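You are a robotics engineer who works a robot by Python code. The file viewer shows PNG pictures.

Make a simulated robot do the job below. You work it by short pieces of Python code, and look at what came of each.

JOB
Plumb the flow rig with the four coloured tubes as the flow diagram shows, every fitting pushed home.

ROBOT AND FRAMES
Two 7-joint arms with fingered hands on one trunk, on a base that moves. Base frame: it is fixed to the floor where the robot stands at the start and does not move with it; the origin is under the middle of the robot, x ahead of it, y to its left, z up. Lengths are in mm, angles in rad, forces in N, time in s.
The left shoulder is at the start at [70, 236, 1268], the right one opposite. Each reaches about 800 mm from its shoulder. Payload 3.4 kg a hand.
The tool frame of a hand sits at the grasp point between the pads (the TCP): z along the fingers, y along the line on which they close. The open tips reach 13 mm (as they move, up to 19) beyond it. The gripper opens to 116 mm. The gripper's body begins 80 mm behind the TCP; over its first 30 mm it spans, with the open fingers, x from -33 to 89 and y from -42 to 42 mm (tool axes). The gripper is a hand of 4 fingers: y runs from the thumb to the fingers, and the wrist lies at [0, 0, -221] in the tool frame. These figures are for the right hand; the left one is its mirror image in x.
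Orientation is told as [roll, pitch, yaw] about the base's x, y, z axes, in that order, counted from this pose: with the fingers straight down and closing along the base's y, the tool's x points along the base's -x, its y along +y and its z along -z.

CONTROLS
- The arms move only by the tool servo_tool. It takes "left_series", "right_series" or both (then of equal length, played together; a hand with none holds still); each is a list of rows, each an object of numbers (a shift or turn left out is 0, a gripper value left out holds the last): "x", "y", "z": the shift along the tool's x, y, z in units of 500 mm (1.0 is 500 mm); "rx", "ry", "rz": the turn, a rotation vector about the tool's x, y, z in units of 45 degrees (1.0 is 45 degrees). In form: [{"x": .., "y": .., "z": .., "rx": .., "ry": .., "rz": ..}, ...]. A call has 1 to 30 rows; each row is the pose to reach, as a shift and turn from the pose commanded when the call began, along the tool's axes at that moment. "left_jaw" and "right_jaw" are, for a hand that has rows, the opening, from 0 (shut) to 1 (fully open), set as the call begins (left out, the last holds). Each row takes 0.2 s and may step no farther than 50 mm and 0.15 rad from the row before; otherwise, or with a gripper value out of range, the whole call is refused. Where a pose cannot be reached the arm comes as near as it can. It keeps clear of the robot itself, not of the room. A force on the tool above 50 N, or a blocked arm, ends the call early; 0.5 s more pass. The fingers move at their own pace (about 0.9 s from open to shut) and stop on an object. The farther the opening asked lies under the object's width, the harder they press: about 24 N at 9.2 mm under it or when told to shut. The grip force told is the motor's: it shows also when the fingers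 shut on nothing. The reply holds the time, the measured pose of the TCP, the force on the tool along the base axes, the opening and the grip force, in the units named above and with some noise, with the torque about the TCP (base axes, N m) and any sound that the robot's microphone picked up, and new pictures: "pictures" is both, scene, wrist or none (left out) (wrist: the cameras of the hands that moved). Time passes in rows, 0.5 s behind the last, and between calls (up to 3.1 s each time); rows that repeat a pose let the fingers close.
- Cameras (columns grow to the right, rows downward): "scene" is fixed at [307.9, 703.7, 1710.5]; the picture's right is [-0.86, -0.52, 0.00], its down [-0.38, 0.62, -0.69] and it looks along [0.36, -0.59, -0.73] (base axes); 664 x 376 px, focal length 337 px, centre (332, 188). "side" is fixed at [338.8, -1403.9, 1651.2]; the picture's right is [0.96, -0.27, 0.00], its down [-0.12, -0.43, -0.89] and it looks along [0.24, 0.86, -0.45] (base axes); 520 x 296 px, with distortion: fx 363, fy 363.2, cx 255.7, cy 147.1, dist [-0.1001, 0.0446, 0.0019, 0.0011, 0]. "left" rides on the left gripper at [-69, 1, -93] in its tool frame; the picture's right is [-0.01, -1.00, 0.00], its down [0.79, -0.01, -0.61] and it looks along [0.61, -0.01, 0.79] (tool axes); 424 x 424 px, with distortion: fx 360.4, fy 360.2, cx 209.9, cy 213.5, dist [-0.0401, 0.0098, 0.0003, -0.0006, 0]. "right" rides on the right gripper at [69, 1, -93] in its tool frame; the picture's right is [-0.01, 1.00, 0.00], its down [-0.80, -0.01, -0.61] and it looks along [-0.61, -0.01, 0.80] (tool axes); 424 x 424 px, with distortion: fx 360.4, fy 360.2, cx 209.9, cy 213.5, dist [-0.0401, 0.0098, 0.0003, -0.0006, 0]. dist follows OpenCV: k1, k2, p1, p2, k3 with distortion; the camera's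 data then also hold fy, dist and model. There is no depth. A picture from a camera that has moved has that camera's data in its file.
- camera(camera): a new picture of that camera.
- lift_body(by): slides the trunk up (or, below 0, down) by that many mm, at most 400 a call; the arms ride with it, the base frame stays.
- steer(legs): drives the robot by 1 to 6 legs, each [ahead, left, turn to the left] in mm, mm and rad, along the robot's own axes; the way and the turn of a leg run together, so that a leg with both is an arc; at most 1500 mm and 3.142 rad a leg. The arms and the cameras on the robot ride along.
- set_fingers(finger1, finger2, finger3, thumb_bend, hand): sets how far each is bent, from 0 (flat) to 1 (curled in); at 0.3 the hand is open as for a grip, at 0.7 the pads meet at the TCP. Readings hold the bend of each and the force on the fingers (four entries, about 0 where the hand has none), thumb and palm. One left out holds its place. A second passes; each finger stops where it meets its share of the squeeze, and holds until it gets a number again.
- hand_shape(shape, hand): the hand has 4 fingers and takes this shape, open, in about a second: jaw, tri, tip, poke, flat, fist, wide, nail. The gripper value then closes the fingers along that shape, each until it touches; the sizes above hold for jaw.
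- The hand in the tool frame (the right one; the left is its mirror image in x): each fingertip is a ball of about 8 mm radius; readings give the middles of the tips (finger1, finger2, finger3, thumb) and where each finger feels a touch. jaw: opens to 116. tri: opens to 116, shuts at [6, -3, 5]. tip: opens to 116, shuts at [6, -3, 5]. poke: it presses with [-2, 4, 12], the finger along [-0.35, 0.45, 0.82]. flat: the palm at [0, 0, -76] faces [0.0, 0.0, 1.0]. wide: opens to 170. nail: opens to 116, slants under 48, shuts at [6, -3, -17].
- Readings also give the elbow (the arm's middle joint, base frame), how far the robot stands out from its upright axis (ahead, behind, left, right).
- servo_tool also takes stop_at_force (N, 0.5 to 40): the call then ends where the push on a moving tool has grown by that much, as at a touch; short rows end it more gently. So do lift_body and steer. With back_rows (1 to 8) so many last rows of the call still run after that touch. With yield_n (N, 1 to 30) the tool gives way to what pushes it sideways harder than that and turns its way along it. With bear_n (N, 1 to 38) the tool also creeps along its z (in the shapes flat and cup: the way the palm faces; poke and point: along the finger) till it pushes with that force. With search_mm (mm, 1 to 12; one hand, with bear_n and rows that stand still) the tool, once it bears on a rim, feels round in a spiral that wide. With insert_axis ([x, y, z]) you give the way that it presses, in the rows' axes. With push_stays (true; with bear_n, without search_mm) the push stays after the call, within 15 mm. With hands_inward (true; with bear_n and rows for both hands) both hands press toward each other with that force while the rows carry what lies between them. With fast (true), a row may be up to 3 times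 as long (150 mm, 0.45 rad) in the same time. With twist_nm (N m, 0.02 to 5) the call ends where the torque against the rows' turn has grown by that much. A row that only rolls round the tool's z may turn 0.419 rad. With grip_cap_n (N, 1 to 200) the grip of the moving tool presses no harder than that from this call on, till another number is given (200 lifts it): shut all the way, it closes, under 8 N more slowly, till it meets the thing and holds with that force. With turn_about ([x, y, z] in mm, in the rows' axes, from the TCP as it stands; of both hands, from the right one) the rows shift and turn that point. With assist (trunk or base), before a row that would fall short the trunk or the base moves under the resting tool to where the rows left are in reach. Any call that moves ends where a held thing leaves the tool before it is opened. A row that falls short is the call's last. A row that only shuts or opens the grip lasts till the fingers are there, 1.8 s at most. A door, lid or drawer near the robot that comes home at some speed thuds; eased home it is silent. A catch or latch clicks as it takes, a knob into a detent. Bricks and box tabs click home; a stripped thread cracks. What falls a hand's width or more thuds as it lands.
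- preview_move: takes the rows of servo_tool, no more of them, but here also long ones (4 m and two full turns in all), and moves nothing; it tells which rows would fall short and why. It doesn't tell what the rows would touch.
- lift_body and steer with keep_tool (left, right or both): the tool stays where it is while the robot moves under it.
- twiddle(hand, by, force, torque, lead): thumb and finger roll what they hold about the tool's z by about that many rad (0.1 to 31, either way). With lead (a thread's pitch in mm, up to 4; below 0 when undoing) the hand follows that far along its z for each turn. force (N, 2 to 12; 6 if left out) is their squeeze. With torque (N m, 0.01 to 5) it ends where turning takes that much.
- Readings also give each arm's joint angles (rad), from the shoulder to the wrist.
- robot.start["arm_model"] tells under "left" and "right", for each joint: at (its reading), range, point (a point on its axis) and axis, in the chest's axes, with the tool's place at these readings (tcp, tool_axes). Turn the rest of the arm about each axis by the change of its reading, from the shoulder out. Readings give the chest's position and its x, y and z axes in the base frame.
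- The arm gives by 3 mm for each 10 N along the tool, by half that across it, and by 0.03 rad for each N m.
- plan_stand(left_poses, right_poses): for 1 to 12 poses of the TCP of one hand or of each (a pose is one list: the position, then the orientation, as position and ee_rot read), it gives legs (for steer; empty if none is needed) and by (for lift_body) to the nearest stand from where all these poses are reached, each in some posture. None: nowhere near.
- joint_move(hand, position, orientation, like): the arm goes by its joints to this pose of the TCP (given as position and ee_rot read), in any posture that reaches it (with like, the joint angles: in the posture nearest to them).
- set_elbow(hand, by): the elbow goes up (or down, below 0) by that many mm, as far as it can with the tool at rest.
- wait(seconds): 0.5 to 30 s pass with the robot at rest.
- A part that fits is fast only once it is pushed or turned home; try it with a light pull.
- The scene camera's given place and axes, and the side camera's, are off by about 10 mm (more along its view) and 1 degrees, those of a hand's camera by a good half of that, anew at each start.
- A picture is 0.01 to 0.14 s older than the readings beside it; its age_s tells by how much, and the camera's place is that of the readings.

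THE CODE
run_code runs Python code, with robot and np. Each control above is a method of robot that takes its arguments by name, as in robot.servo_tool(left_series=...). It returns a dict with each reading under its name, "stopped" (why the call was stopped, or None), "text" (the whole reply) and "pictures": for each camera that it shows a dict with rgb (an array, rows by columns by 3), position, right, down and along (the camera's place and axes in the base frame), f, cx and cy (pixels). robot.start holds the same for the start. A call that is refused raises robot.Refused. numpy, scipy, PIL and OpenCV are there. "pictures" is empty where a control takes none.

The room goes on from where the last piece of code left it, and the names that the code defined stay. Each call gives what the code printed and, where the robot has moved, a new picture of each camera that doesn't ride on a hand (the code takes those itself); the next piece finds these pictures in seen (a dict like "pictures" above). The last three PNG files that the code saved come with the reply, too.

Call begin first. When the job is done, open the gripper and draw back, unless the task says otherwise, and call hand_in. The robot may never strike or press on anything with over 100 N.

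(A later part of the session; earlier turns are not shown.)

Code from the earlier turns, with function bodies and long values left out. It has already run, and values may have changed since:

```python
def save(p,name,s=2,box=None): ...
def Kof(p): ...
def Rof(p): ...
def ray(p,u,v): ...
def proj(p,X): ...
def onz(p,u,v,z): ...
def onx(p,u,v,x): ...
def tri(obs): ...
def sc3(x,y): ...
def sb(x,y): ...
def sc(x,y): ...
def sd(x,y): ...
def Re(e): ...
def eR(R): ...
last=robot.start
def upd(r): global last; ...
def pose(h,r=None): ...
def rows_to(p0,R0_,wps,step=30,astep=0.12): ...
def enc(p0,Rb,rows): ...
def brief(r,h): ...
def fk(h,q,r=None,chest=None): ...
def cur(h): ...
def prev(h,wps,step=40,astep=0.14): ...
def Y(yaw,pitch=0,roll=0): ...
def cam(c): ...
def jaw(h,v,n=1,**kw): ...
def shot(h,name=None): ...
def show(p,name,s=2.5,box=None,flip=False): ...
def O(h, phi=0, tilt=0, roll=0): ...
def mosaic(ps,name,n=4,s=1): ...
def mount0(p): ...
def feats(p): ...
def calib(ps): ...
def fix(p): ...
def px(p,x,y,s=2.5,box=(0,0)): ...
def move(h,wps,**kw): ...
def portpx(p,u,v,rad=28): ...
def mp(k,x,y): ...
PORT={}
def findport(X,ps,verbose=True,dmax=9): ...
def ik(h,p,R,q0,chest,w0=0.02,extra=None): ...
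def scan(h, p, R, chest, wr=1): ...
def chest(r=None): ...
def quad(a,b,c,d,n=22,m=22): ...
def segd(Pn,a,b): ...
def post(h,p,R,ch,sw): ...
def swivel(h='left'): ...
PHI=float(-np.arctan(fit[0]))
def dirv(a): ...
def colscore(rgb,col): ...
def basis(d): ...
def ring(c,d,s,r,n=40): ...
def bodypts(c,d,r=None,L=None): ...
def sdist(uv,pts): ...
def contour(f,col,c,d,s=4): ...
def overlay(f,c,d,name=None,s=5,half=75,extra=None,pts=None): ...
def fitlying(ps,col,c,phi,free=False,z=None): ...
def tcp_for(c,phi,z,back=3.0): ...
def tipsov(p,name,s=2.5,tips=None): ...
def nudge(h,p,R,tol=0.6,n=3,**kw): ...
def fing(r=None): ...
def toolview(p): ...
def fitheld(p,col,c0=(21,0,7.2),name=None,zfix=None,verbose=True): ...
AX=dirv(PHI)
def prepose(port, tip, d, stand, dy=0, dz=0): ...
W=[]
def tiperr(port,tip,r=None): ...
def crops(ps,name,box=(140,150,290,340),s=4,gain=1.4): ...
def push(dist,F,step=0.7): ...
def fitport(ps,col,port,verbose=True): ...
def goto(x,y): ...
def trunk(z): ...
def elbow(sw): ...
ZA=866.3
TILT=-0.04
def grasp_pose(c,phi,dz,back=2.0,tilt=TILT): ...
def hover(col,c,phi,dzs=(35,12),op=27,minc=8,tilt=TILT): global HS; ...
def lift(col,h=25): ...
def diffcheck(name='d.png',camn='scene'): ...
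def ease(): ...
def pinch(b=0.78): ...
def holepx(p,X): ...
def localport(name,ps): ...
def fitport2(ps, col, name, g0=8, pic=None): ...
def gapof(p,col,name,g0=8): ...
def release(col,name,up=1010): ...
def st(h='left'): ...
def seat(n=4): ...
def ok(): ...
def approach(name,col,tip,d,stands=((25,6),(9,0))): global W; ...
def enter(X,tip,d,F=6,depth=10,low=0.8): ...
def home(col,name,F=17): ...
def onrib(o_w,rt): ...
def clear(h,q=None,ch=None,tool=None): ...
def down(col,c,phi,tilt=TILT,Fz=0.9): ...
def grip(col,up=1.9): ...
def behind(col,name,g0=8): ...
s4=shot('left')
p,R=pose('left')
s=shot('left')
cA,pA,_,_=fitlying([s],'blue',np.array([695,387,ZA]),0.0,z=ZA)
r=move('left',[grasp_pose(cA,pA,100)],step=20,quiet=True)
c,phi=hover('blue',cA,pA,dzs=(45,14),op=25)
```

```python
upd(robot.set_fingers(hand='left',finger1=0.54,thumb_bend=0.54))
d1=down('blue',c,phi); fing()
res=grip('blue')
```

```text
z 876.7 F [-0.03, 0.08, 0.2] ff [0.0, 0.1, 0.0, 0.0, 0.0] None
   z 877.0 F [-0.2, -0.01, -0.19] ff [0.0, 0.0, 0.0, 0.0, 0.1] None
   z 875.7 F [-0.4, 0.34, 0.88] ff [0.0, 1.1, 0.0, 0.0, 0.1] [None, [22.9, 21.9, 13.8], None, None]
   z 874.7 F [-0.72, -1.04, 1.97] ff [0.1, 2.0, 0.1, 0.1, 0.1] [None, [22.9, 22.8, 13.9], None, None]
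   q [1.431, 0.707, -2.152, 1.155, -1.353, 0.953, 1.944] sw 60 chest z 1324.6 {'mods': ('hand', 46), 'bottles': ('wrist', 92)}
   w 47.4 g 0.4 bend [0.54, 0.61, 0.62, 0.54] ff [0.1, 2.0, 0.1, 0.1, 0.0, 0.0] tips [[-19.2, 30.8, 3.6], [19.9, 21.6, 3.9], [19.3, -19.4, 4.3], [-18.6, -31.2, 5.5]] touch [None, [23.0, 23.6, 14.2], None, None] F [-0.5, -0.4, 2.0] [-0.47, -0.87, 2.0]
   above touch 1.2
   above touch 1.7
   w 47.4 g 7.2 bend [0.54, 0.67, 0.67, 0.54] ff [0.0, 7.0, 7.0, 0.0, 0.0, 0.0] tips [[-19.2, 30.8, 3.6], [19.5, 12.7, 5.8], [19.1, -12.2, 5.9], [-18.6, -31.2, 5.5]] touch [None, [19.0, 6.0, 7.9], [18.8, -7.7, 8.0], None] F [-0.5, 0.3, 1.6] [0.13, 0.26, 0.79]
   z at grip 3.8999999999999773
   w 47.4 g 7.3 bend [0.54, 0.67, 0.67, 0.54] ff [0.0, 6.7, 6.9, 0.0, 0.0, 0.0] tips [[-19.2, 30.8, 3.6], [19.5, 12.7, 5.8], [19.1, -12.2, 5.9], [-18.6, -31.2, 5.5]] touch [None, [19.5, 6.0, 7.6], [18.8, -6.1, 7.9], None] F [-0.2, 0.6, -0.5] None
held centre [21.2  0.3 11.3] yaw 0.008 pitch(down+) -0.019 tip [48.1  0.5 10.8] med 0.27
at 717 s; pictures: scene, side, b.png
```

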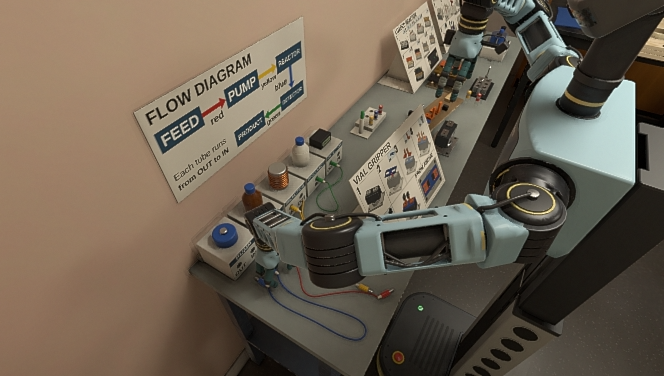

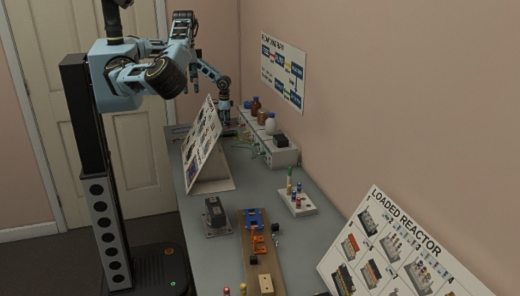

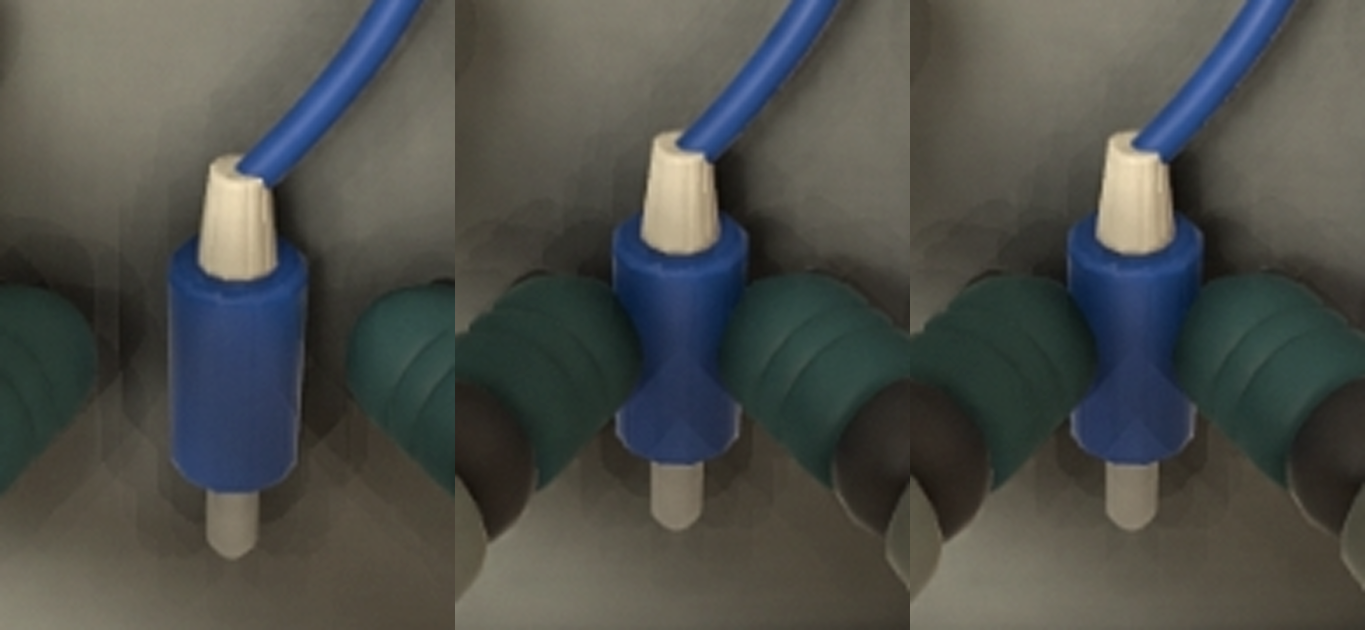

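```python
p,R=pose('left'); r=move('left',[(p+[0,0,40],R),([690,385,1050],O('left',0,TILT))],step=15,quiet=True); fing()
a=shot('left')
if ok():
    trunk(1342)
    goto(185,-130); fing(); st()
b=shot('left'); fitheld(b,'blue')
sc=cam('scene'); crops([sc],'b.png',box=(200,170,420,360),s=5); crops([a,b],'a.png',box=(0,0,424,424),s=1.6)
```

```text
w 47.4 g 6.5 bend [0.54, 0.67, 0.67, 0.54] ff [0.0, 6.6, 6.6, 0.0, 0.1, 0.1] tips [[-19.2, 30.8, 3.6], [19.5, 12.7, 5.8], [19.1, -12.2, 5.9], [-18.6, -31.2, 5.5]] touch [None, [19.0, 6.7, 8.2], [18.5, -5.6, 9.0], None] F [0.2, 0.0, -0.7] None
chest [164.3, 62.1, 1336.6] None
base [185.2, -131.1, 0.002] L [715.4, 195.1, 1066.7] None
   w 47.4 g 6.0 bend [0.54, 0.67, 0.67, 0.54] ff [0.0, 6.5, 6.5, 0.1, 0.1, 0.0] tips [[-19.2, 30.8, 3.6], [19.5, 12.7, 5.8], [19.1, -12.2, 5.9], [-18.6, -31.2, 5.5]] touch [None, [19.1, 5.6, 8.0], [19.2, -6.2, 7.8], None] F [0.1, -0.2, -0.2] None
   q [1.831, 0.867, -2.105, 1.415, -1.33, 1.306, 2.035] sw 69 chest z 1336.5 {'easel': ('cam', 64), 'bottles': ('hand', 93)}
held centre [25.   0.2 16.2] yaw 0.016 pitch(down+) -0.105 tip [51.8  0.7 13.4] med 0.36
at 725 s; pictures: scene, side, b.png, a.png
```

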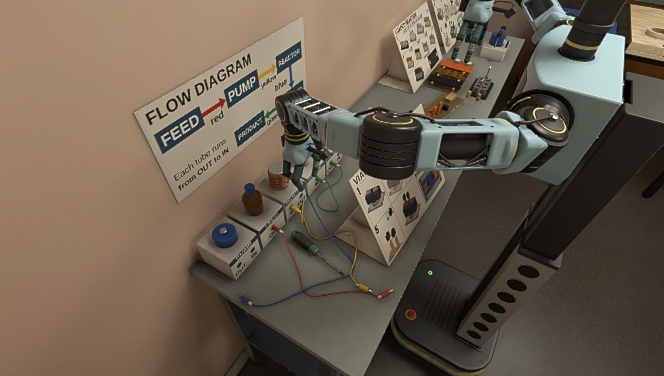

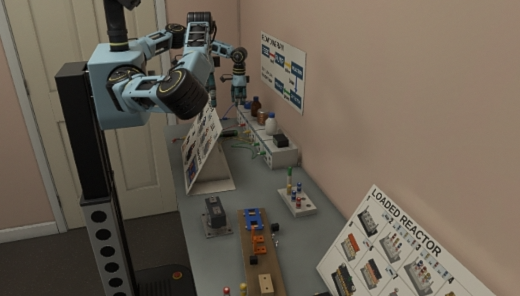

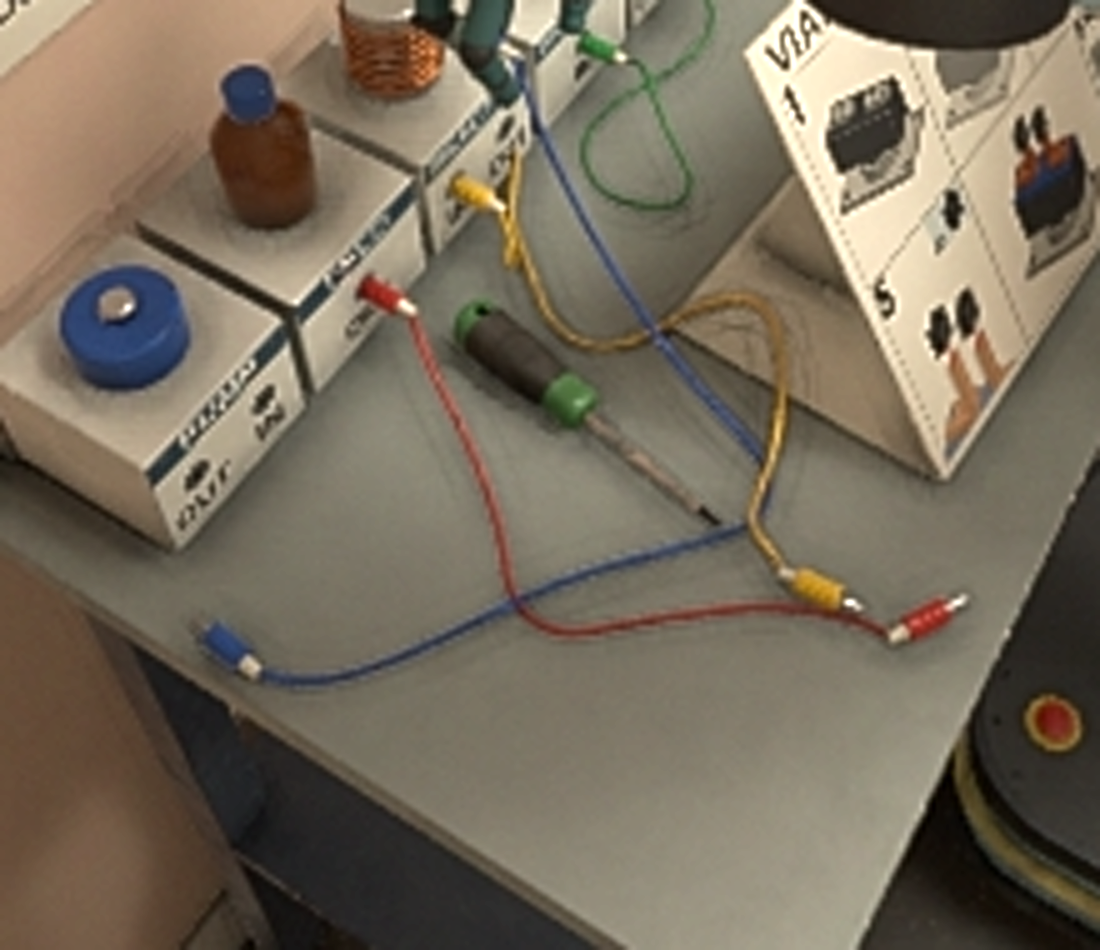

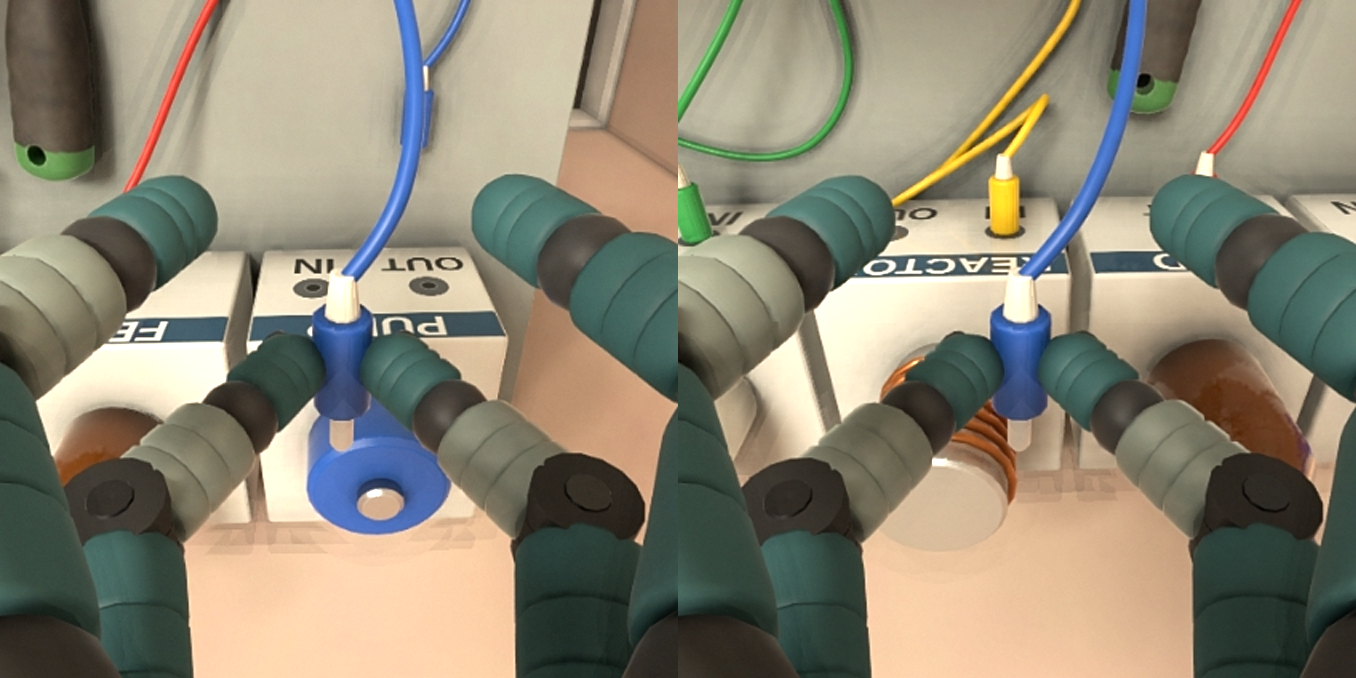

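```python
import cv2
from PIL import Image
def avg(name,n=4):
    ps=[cam(name) for _ in range(n)]
    q=dict(ps[-1]); q['rgb']=np.mean([p['rgb'].astype(float) for p in ps],0).astype(np.uint8); return q
sc=avg('scene'); crops([sc],'b.png',box=(230,200,400,330),s=8)
for nm,uv in dict(B=(245.5,299.5),Btail=(250,303),edge1=(240,307),edge2=(300,345),bend=(352,274),cross=(303,290),yel=(363,288),red=(385,294),sdtip=(343,274),sdh=(295,234)).items():
    print(nm,onz(sc,*uv,864))
```

```text
B [707.8 482.7 864. ]
Btail [691.3 484.  864. ]
edge1 [706.4 505.7 864. ]
edge2 [519.3 502.6 864. ]
bend [503.5 272.2 864. ]
cross [593.3 382.2 864. ]
yel [457.8 293.6 864. ]
red [399.7 278.6 864. ]
sdtip [525.  285.2 864. ]
sdh [718.6 243.4 864. ]
at 725 s; pictures: b.png
```

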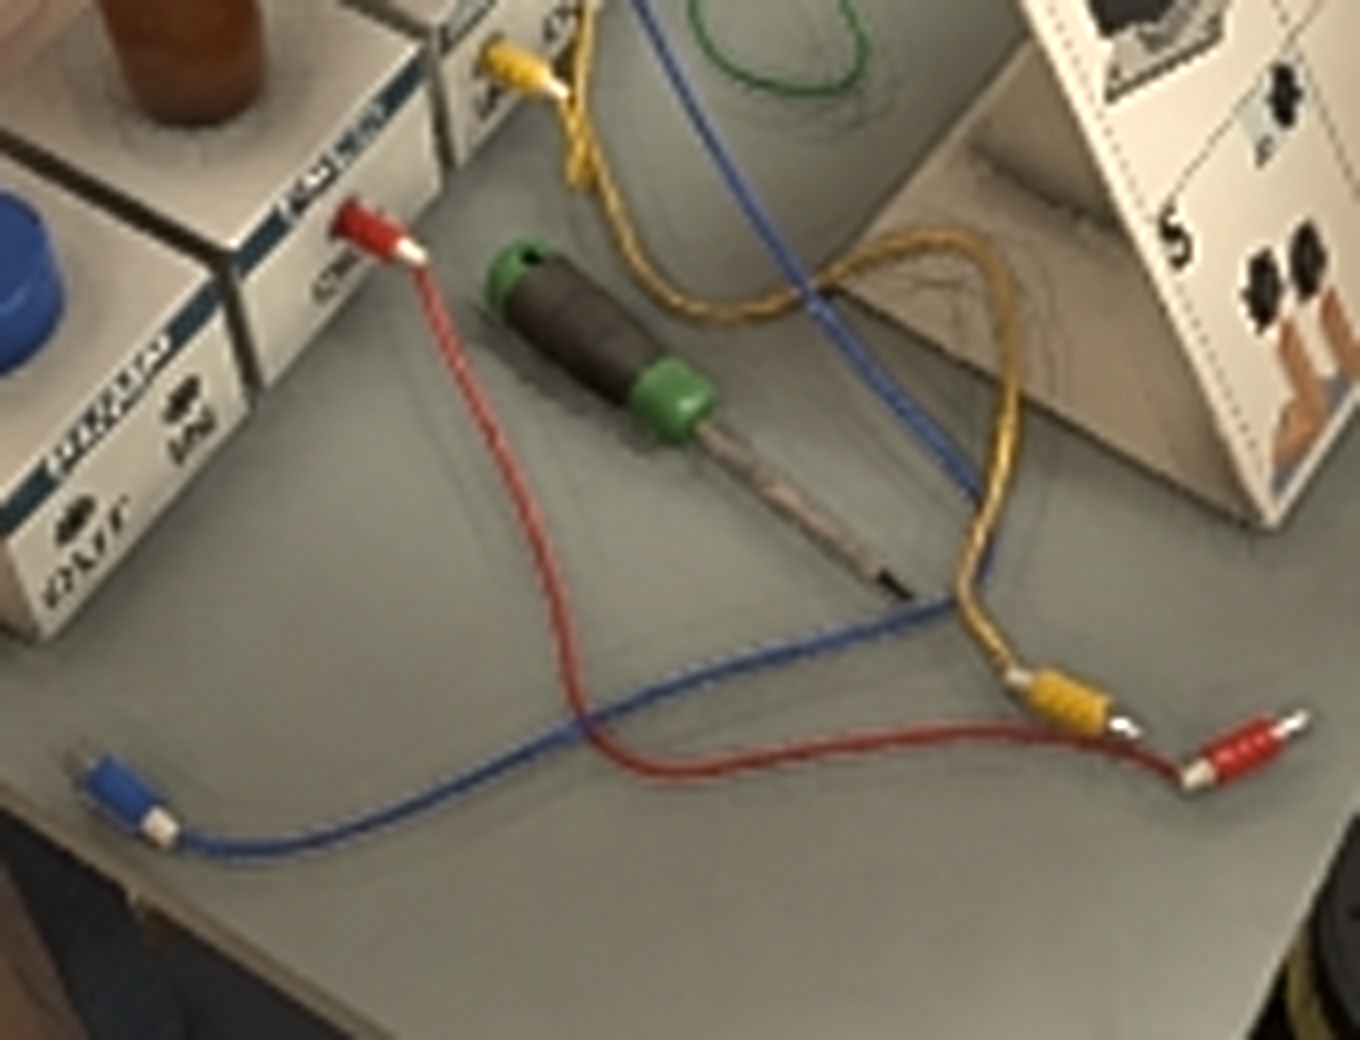

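```python
def blob(p,col,box):
    x0,y0,x1,y1=box; a=p['rgb'][y0:y1,x0:x1].astype(float)
    m={'blue':(a[...,2]>a[...,0]+35)&(a[...,2]>a[...,1]+20)}[col].astype(np.uint8)
    d=cv2.distanceTransform(m,cv2.DIST_L2,3); d=cv2.GaussianBlur(d,(0,0),1.5); v,u=np.unravel_index(d.argmax(),d.shape)
    return u+x0,v+y0
def whereB():
    sc=cam('scene'); u,v=blob(sc,'blue',(228,275,330,345)); P=onz(sc,u,v,866); print('   B',(u,v),P); return P,sc
Rt=O('left',PHI,TILT); SS=[]
for q in ([708,165,1040],[704,142,1000],[700,136,965]):
    r=move('left',[(q,Rt)],step=10,quiet=True); P,sc=whereB(); SS.append(sc); st()
    if P[1]>491 or r['stopped']: break
fing(); b=shot('left'); fitheld(b,'blue')
crops(SS[-2:],'b.png',box=(225,180,400,330),s=4.5); show(b,'a.png',2)
```

```text
B (np.int64(245), np.int64(298)) [710.8 480.7 866. ]
   q [1.784, 0.834, -2.112, 1.468, -1.356, 1.239, 2.14] sw 68 chest z 1336.5 {'easel': ('cam', 48), 'bottles': ('hand', 77)}
   B (np.int64(245), np.int64(298)) [710.8 480.7 866. ]
   q [1.696, 0.763, -2.121, 1.449, -1.386, 1.155, 2.199] sw 67 chest z 1336.5 {'easel': ('cam', 48), 'mods': ('hand', 114), 'bottles': ('hand', 57)}
   B (np.int64(245), np.int64(298)) [710.8 480.7 866. ]
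   q [1.625, 0.73, -2.133, 1.419, -1.414, 1.096, 2.21] sw 65 chest z 1336.5 {'easel': ('cam', 58), 'mods': ('hand', 87), 'bottles': ('hand', 53)}
   w 47.4 g 6.2 bend [0.54, 0.67, 0.67, 0.54] ff [0.0, 6.3, 6.4, 0.1, 0.1, 0.0] tips [[-19.2, 30.8, 3.6], [18.8, 10.9, 6.0], [19.1, -12.2, 5.9], [-18.6, -31.2, 5.5]] touch [None, [18.9, 5.4, 7.8], [17.8, -6.9, 8.5], None] F [-0.3, 0.1, -0.4] None
held centre [24.1  0.6 15.3] yaw 0.038 pitch(down+) -0.086 tip [51.   1.6 12.9] med 0.50
at 730 s; pictures: scene, side, b.png, a.png
```

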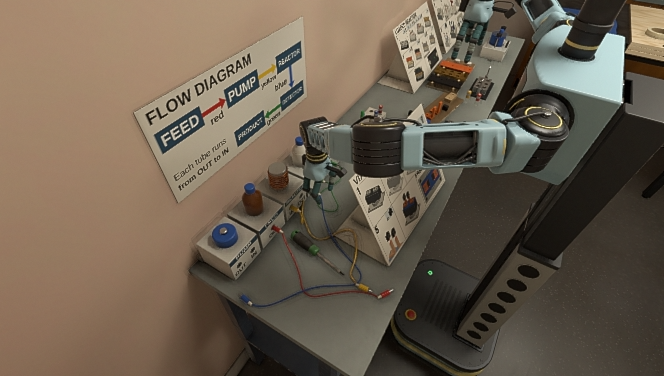

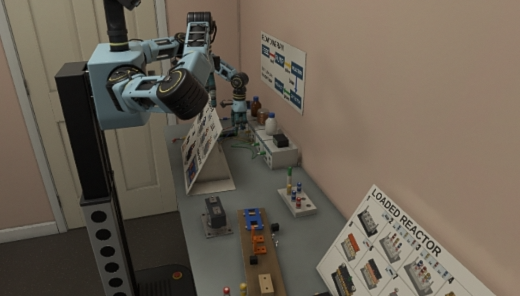

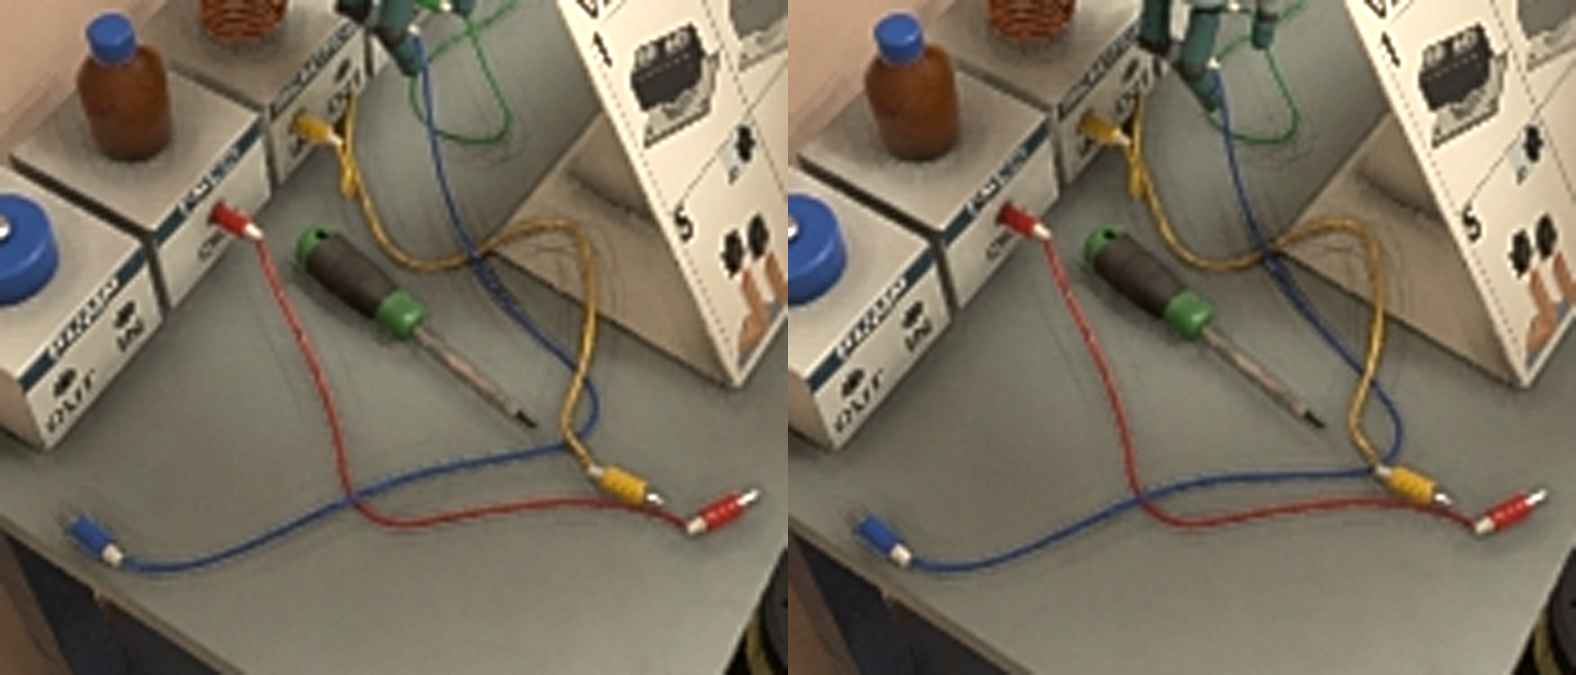

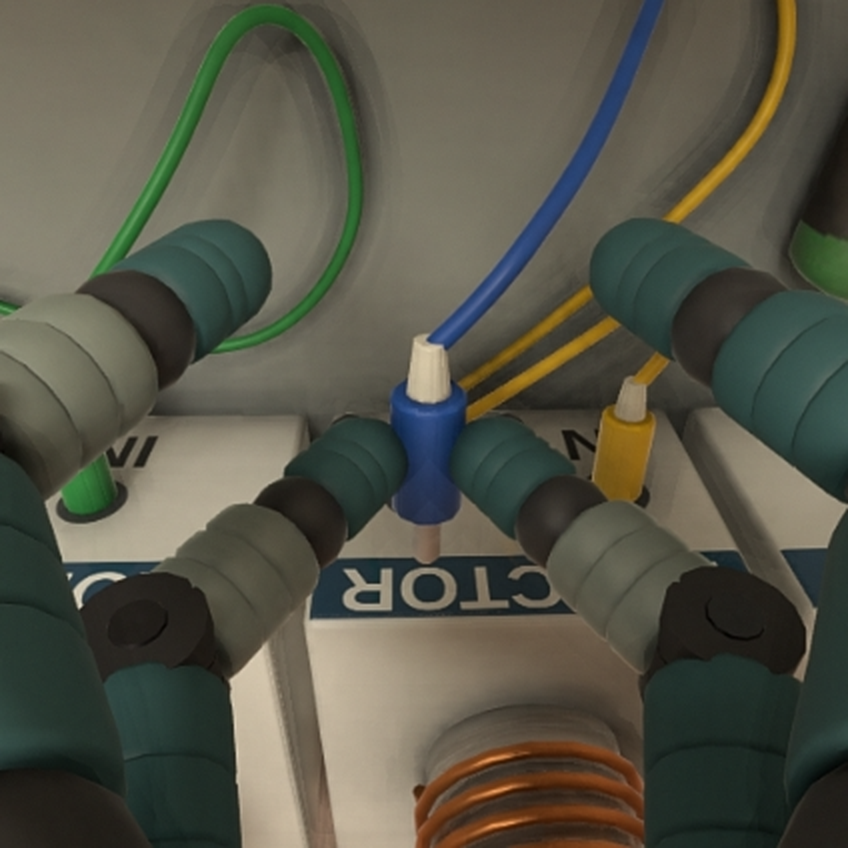

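```python
d=np.array([1,0.015,-0.05]); d/=np.linalg.norm(d); tip=np.array([49,0.6,9.8])
p,R=prepose(PORT['Rout'],tip,d,30,dz=25); r=move('left',[(p,R)],step=8,quiet=True); fing(); whereB()
X=approach('Rout','blue',tip,d); whereB()
crops(W,'b.png',box=(110,100,330,370),s=3)
```

```text
w 47.4 g 6.2 bend [0.54, 0.67, 0.67, 0.54] ff [0.0, 6.5, 6.4, 0.1, 0.1, 0.1] tips [[-19.2, 30.8, 3.6], [18.8, 10.9, 6.0], [19.1, -12.2, 5.9], [-18.6, -31.2, 5.5]] touch [None, [19.6, 6.5, 8.0], [18.7, -5.8, 8.6], None] F [1.0, 0.8, -0.4] None
   B (np.int64(245), np.int64(298)) [710.8 480.7 866. ]
   w 47.4 g 6.2 bend [0.54, 0.67, 0.67, 0.54] ff [0.0, 6.3, 6.5, 0.1, 0.0, 0.0] tips [[-19.2, 30.8, 3.6], [18.8, 10.9, 6.0], [18.5, -11.5, 6.1], [-18.6, -31.2, 5.5]] touch [None, [19.7, 5.9, 8.3], [18.6, -5.9, 7.1], None] F [0.4, -0.2, 0.6] [-0.27, -0.12, -0.59]
   q [1.482, 0.621, -2.107, 1.199, -1.381, 1.042, 2.135] sw 64 chest z 1336.5 {'easel': ('fore', 51), 'mods': ('hand', 38), 'bottles': ('hand', 34)}
   port [771.1 134.9 905.2] score 57
   port [771.1 135.6 906.1] score 48
prior [771.1 135.4 906.1]
held centre [22.7  0.2 13.6] yaw 0.004 pitch(down+) -0.037 tip [49.7  0.3 12.6] med 0.43
tiperr [-7.8  1.3  0.2]
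   B (np.int64(245), np.int64(298)) [710.8 480.7 866. ]
at 735 s; pictures: scene, side, a.png, b.png
```

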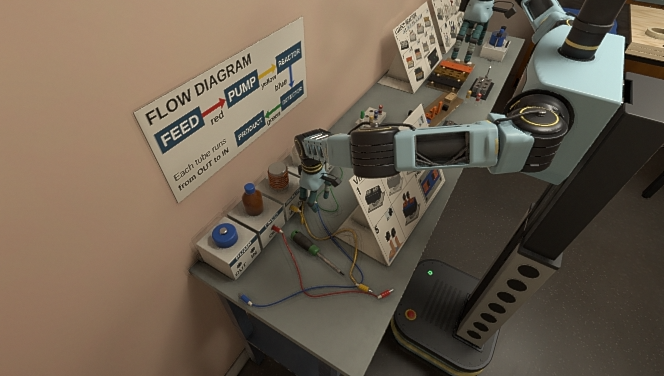

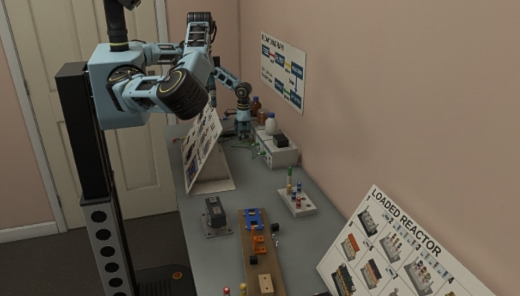

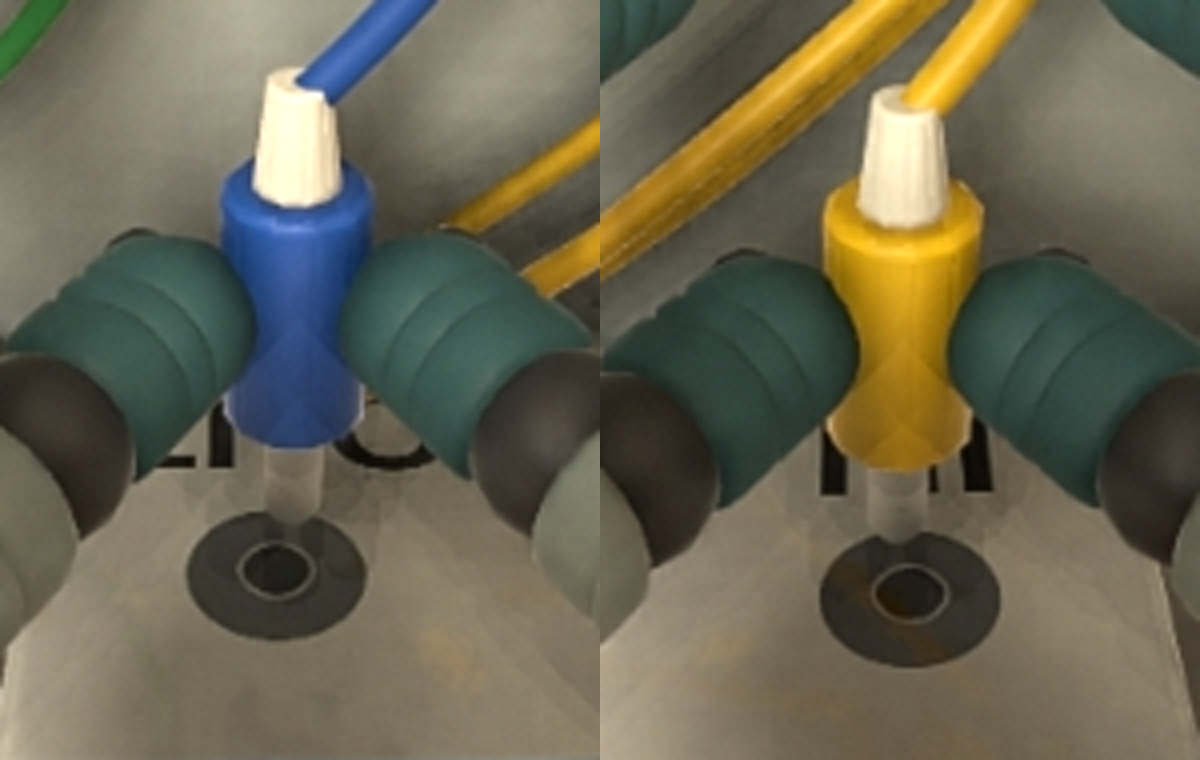

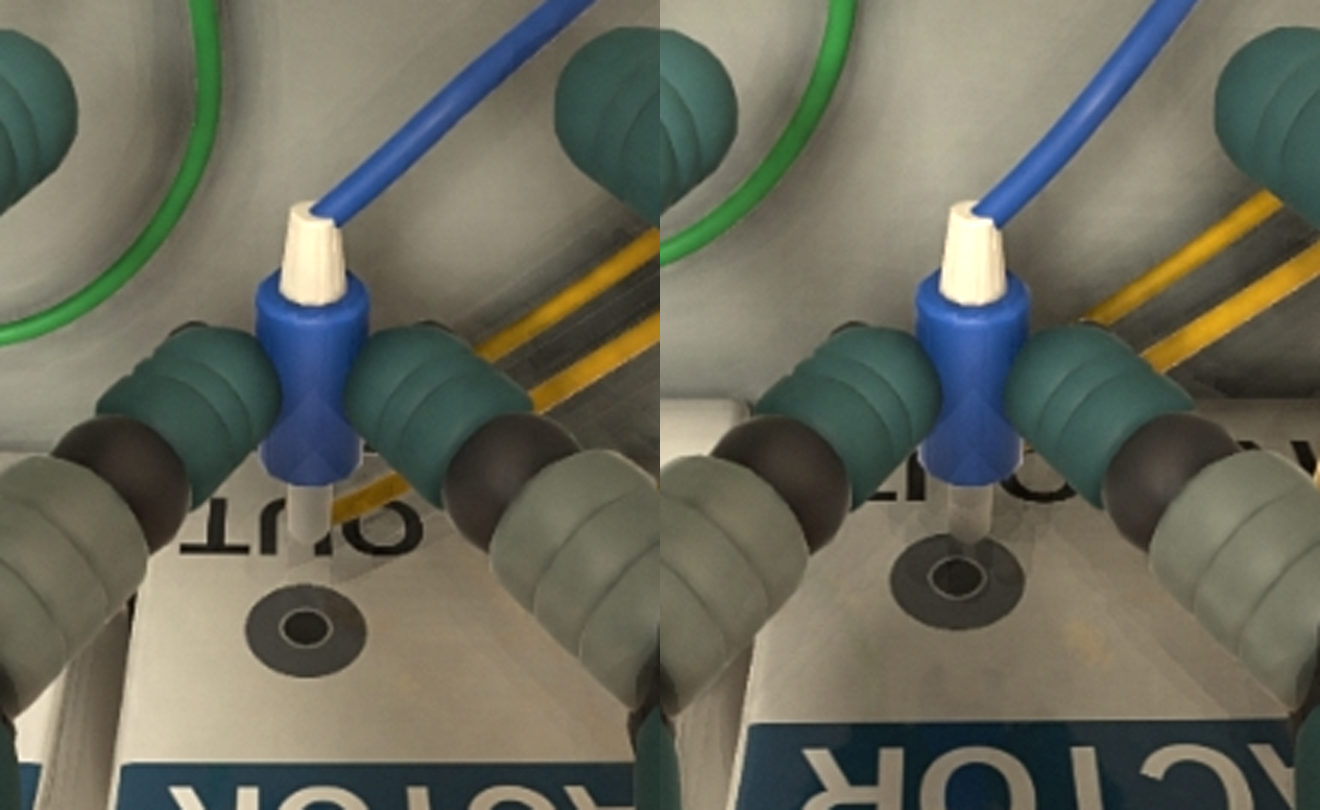

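```python
tip=np.array([49,0.4,10.2])
b=enter(X,tip,d,F=6,depth=9.5); whereB()
```

```text
pre [-5.3  1.3 -0.7]
left t 740.4 pos [733.1, 134.8, 917.6] rot [0.0, -0.048, -3.11] F [-3.5, 0.7, 0.2] w 47.4 g 6.5 stop None 
   w 47.4 g 6.5 bend [0.54, 0.67, 0.67, 0.54] ff [0.1, 6.3, 6.9, 0.0, 0.1, 0.0] tips [[-19.2, 30.8, 3.6], [18.8, 10.9, 6.0], [18.9, -11.8, 5.3], [-18.6, -31.2, 5.5]] touch [None, [18.9, 5.4, 7.8], [18.8, -5.7, 8.9], None] F [-3.5, 0.7, 0.2] None
   in [10.4  0.2 -0.7]
   w 47.4 g 6.7 bend [0.54, 0.67, 0.67, 0.54] ff [0.1, 6.0, 7.0, 0.1, 0.0, 0.0] tips [[-19.2, 30.8, 3.6], [18.8, 10.9, 6.0], [18.9, -11.8, 5.3], [-18.6, -31.2, 5.5]] touch [None, [19.3, 6.2, 8.1], [19.5, -6.1, 7.9], None] F [-3.1, 1.7, -0.5] [-2.86, 0.64, 0.35]
   B (np.int64(245), np.int64(298)) [710.8 480.7 866. ]
at 741 s; pictures: scene, side, a.png
```

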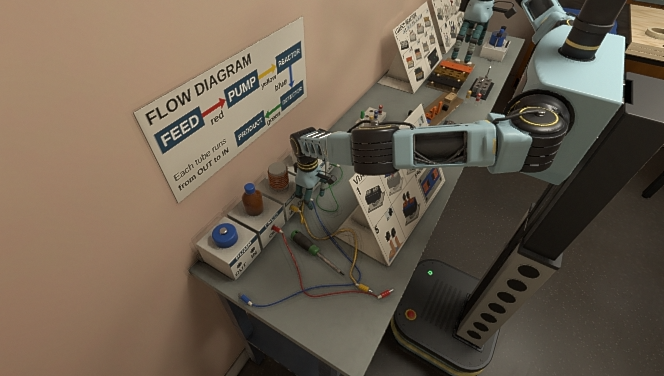

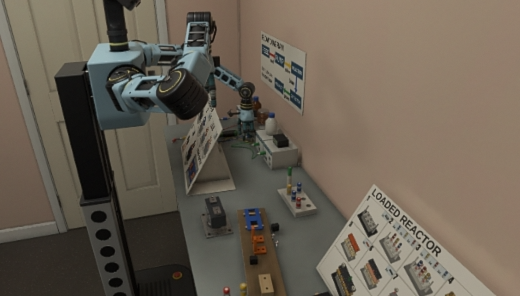

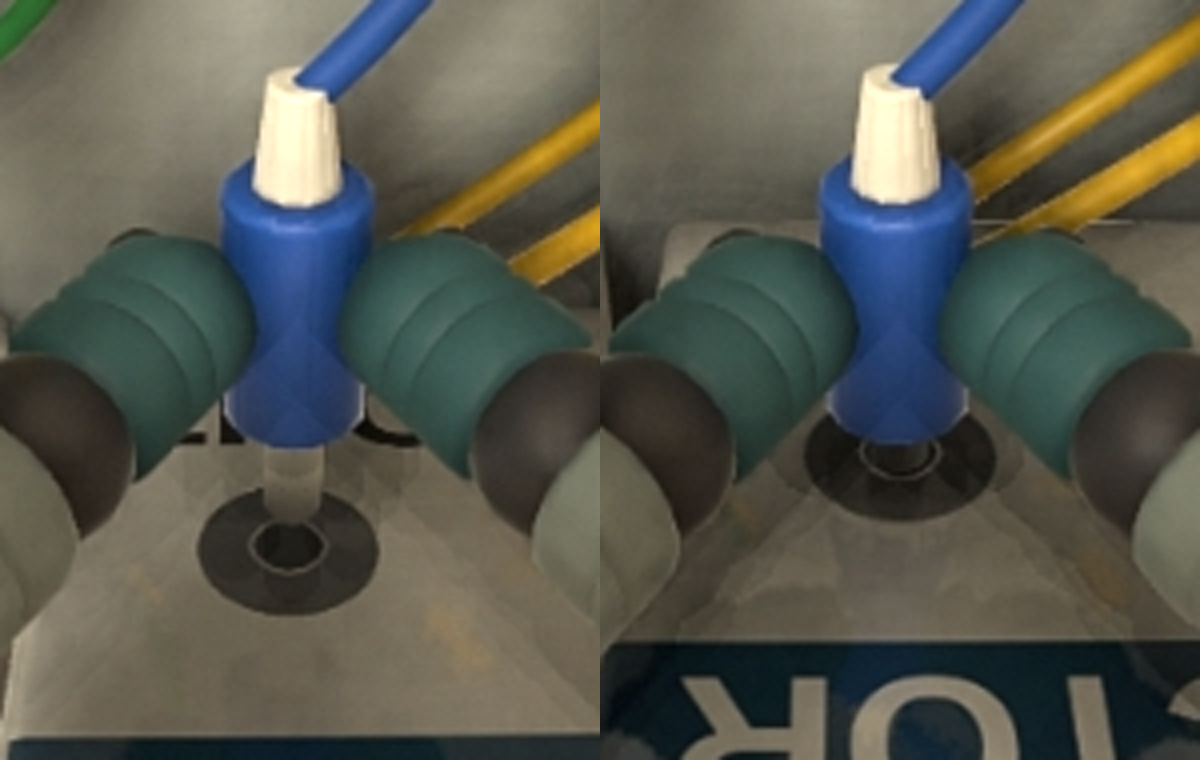

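```python
home('blue','Rout'); print([l for l in last['text'].split('\n') if 'heard' in l]); whereB()
```

```text
port [771.1 136.  904.4] score 30 gap 7.7 yaw 0.029 med 1.90
   nudge err [0.4 0.6 1.3] [-3. -4. -6.] F [0.3, -0.1, 0.4] 
   nudge err [-1.  -0.3 -0.8] [5. 2. 4.] F [-0.3, 0.2, 0.5] 
   w 47.4 g 4.0 bend [0.54, 0.71, 0.69, 0.54] ff [0.0, 5.6, 2.5, 0.0, 0.0, 0.0] tips [[-19.2, 30.8, 3.6], [18.7, 6.9, 4.2], [18.9, -10.0, 5.3], [-18.6, -31.2, 5.5]] touch [None, [19.3, 1.1, 1.6], [18.3, -4.5, 2.3], None] F [-0.1, -0.3, 0.5] [-0.5, 0.22, -0.13]
   q [1.485, 0.634, -2.154, 1.264, -1.436, 0.949, 2.197] sw 62 chest z 1339.1 {'easel': ('fore', 40), 'mods': ('hand', 36), 'bottles': ('hand', 46)}
push: moved 15.5 F [-16.4, -0.3, -0.2] [-14.94, 0.35, -0.03]  ['heard: snap']
   w 47.6 g 8.3 bend [0.54, 0.7, 0.69, 0.54] ff [0.1, 6.2, 12.1, 0.0, 0.0, 0.0] tips [[-19.2, 30.8, 3.6], [19.3, 7.5, 4.6], [19.4, -9.5, 6.0], [-18.6, -31.2, 5.5]] touch [None, [22.8, 4.2, 2.8], [22.1, -5.6, 3.0], None] F [-16.4, -0.3, -0.2] [-14.94, 0.35, -0.03]
left t 753.0 pos [724.5, 133.8, 906.5] rot [-0.007, -0.013, -3.12] F [-16.4, -0.3, -0.2] w 47.6 g 8.3 stop None 
tcp from face -46.7
[]
   B (np.int64(245), np.int64(298)) [710.8 480.7 866. ]
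at 754 s; pictures: scene, side, a.png
```

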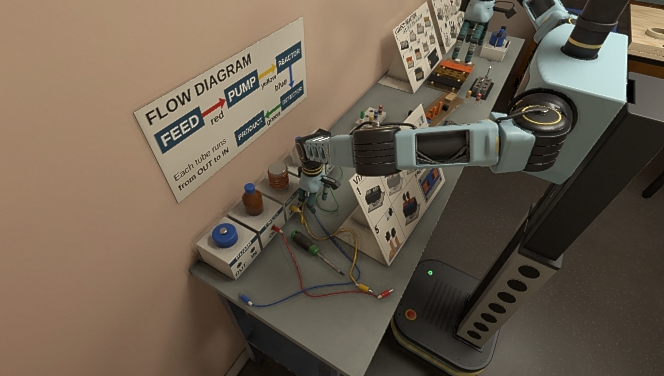

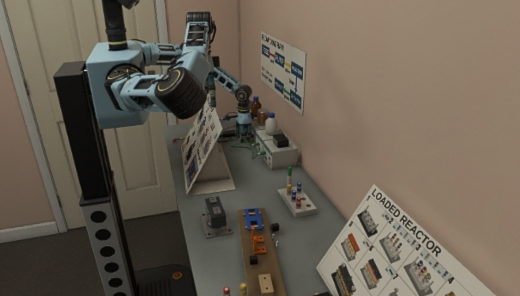

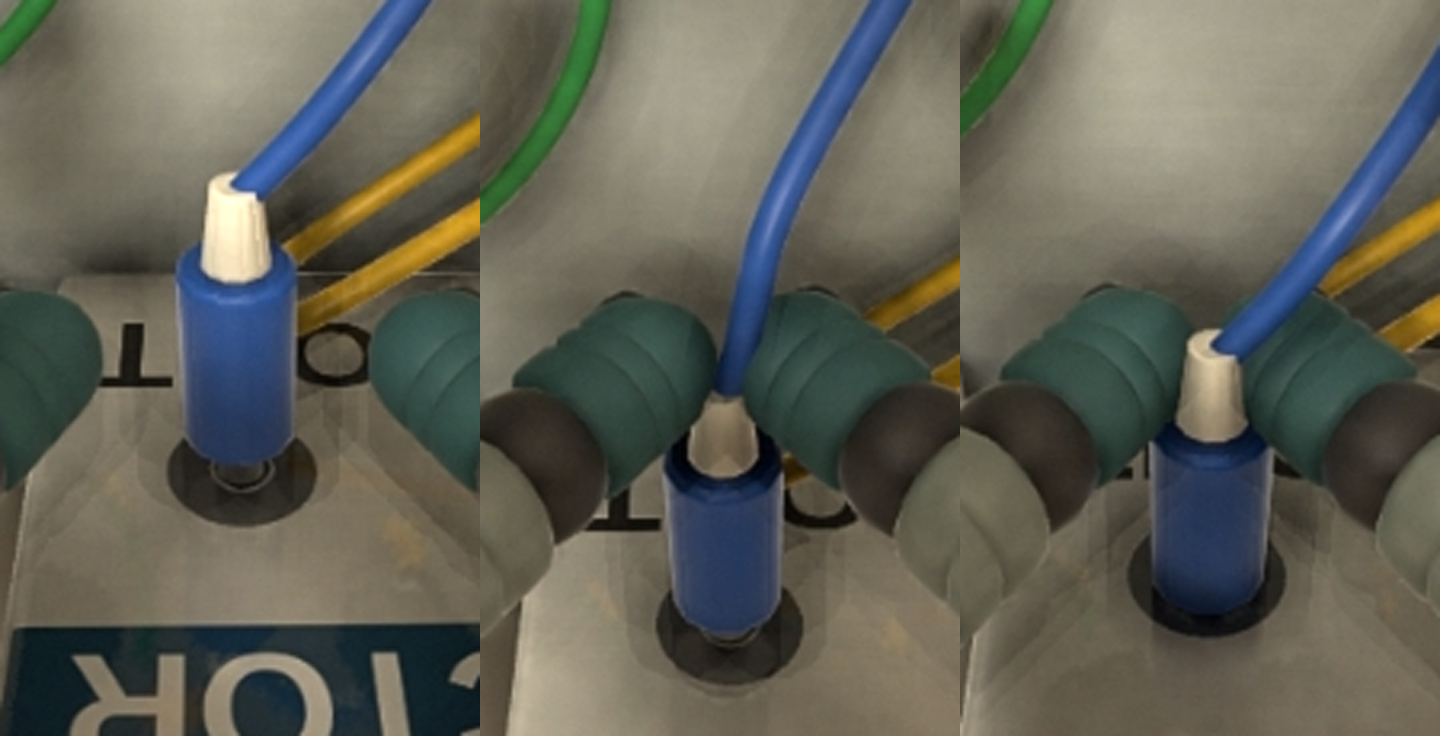

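```python
def letgo(up=1010,x=715,f=(0.5,0.58)):
    r=upd(robot.servo_tool(left_series=[dict(x=-2.5/500),dict(x=-5/500),dict(x=-5/500)]))
    r=upd(robot.set_fingers(hand='left',finger1=f[0],thumb_bend=f[0],finger2=f[1],finger3=f[1])); fing()
    p,R=pose('left'); r=move('left',[(p+AX*2+[0,0,22],R)],step=4,hold=1,quiet=True,stop_at_force=5); fing()
    s=shot('left')
    if r['stopped']: print(r['stopped']); show(s,'a.png',2); return
    r=move('left',[([x,p[1],up],R)],step=12,quiet=True); brief(r,'left'); st()
    s4=shot('left'); crops([s,s4],'a.png',box=(0,0,424,424),s=1.7)
letgo(); whereB()
```

```text
w 58.9 g 0.0 bend [0.5, 0.58, 0.57, 0.5] ff [0.0, 0.0, 0.0, 0.0, 0.1, 0.0] tips [[-19.1, 37.1, 4.2], [19.1, 25.8, 5.3], [19.1, -26.1, 4.0], [-19.0, -36.8, 4.5]] touch None F [-0.5, 0.0, 0.2] [-2.01, 0.02, 0.13]
   w 58.9 g 0.1 bend [0.5, 0.57, 0.57, 0.5] ff [0.0, 0.1, 0.0, 0.1, 0.1, 0.1] tips [[-19.1, 37.1, 4.2], [18.9, 27.3, 5.5], [18.8, -26.4, 5.4], [-19.0, -36.8, 4.5]] touch None F [0.0, -1.4, 0.4] None
left t 759.5 pos [713.7, 134.2, 1009.9] rot [-0.003, -0.002, -3.12] F [-0.5, -0.5, 0.0] w 59.1 g 0.0 stop None 
   q [1.703, 0.757, -2.103, 1.463, -1.419, 1.148, 2.236] sw 68 chest z 1340.0 {'easel': ('cam', 49), 'mods': ('hand', 123), 'bottles': ('hand', 61)}
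   B (np.int64(245), np.int64(298)) [710.8 480.7 866. ]
at 760 s; pictures: scene, side, a.png
```

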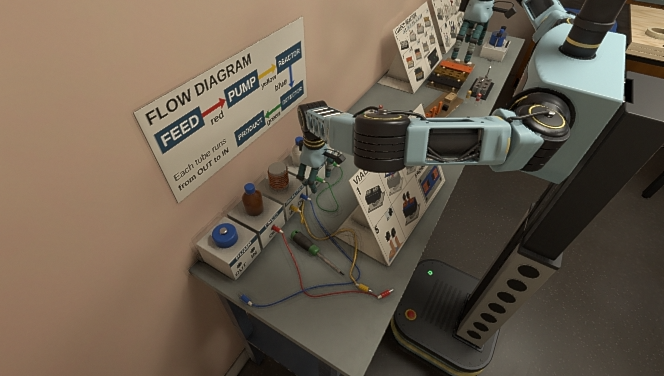

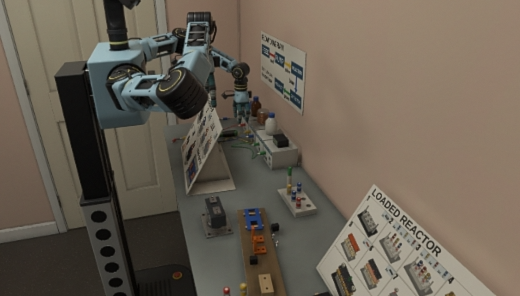

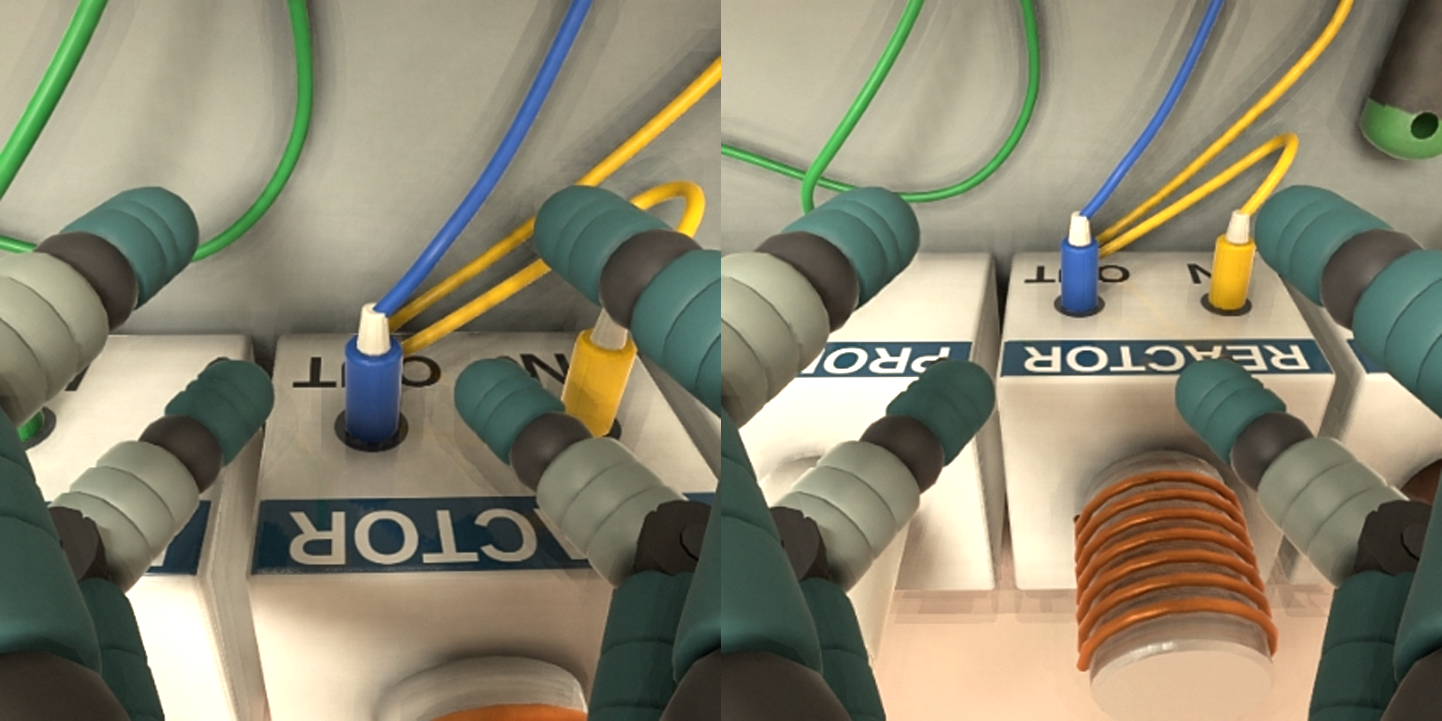

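```python
p,R=pose('left'); r=move('left',[([715,170,1070],R)],step=20,quiet=True); st()
goto(160,70); st()
r=move('left',[([680,480,990],O('left',0,TILT))],step=20,jaw=25/116); trunk(1325); st()
s=shot('left'); show(s,'a.png',2)
c,phi,_,_=fitlying([s],'blue',np.array([708,480,ZA]),0.0,z=ZA)
```

```text
q [1.815, 0.864, -2.066, 1.487, -1.384, 1.283, 2.145] sw 71 chest z 1340.0 {'easel': ('cam', 61), 'bottles': ('hand', 98)}
base [156.8, 67.9, 0.009] L [689.8, 370.5, 1070.0] None
   q [1.815, 0.864, -2.066, 1.487, -1.384, 1.285, 2.145] sw 71 chest z 1340.0 {'bottles': ('hand', 129)}
left t 766.0 pos [680.5, 480.1, 989.8] rot [0.0, -0.041, 3.14] F [0.2, 0.0, -0.8] w 24.7 g 0.1 stop None 
chest [165.2, 70.1, 1327.3] None
   q [1.627, 0.941, -2.101, 1.223, -1.351, 1.166, 1.785] sw 66 chest z 1327.3 {'mods': ('hand', 104)}
fit [703.  487.3 866.3] phi -0.098 r 7.00 L 26.00 med 0.64
at 767 s; pictures: scene, side, a.png
```

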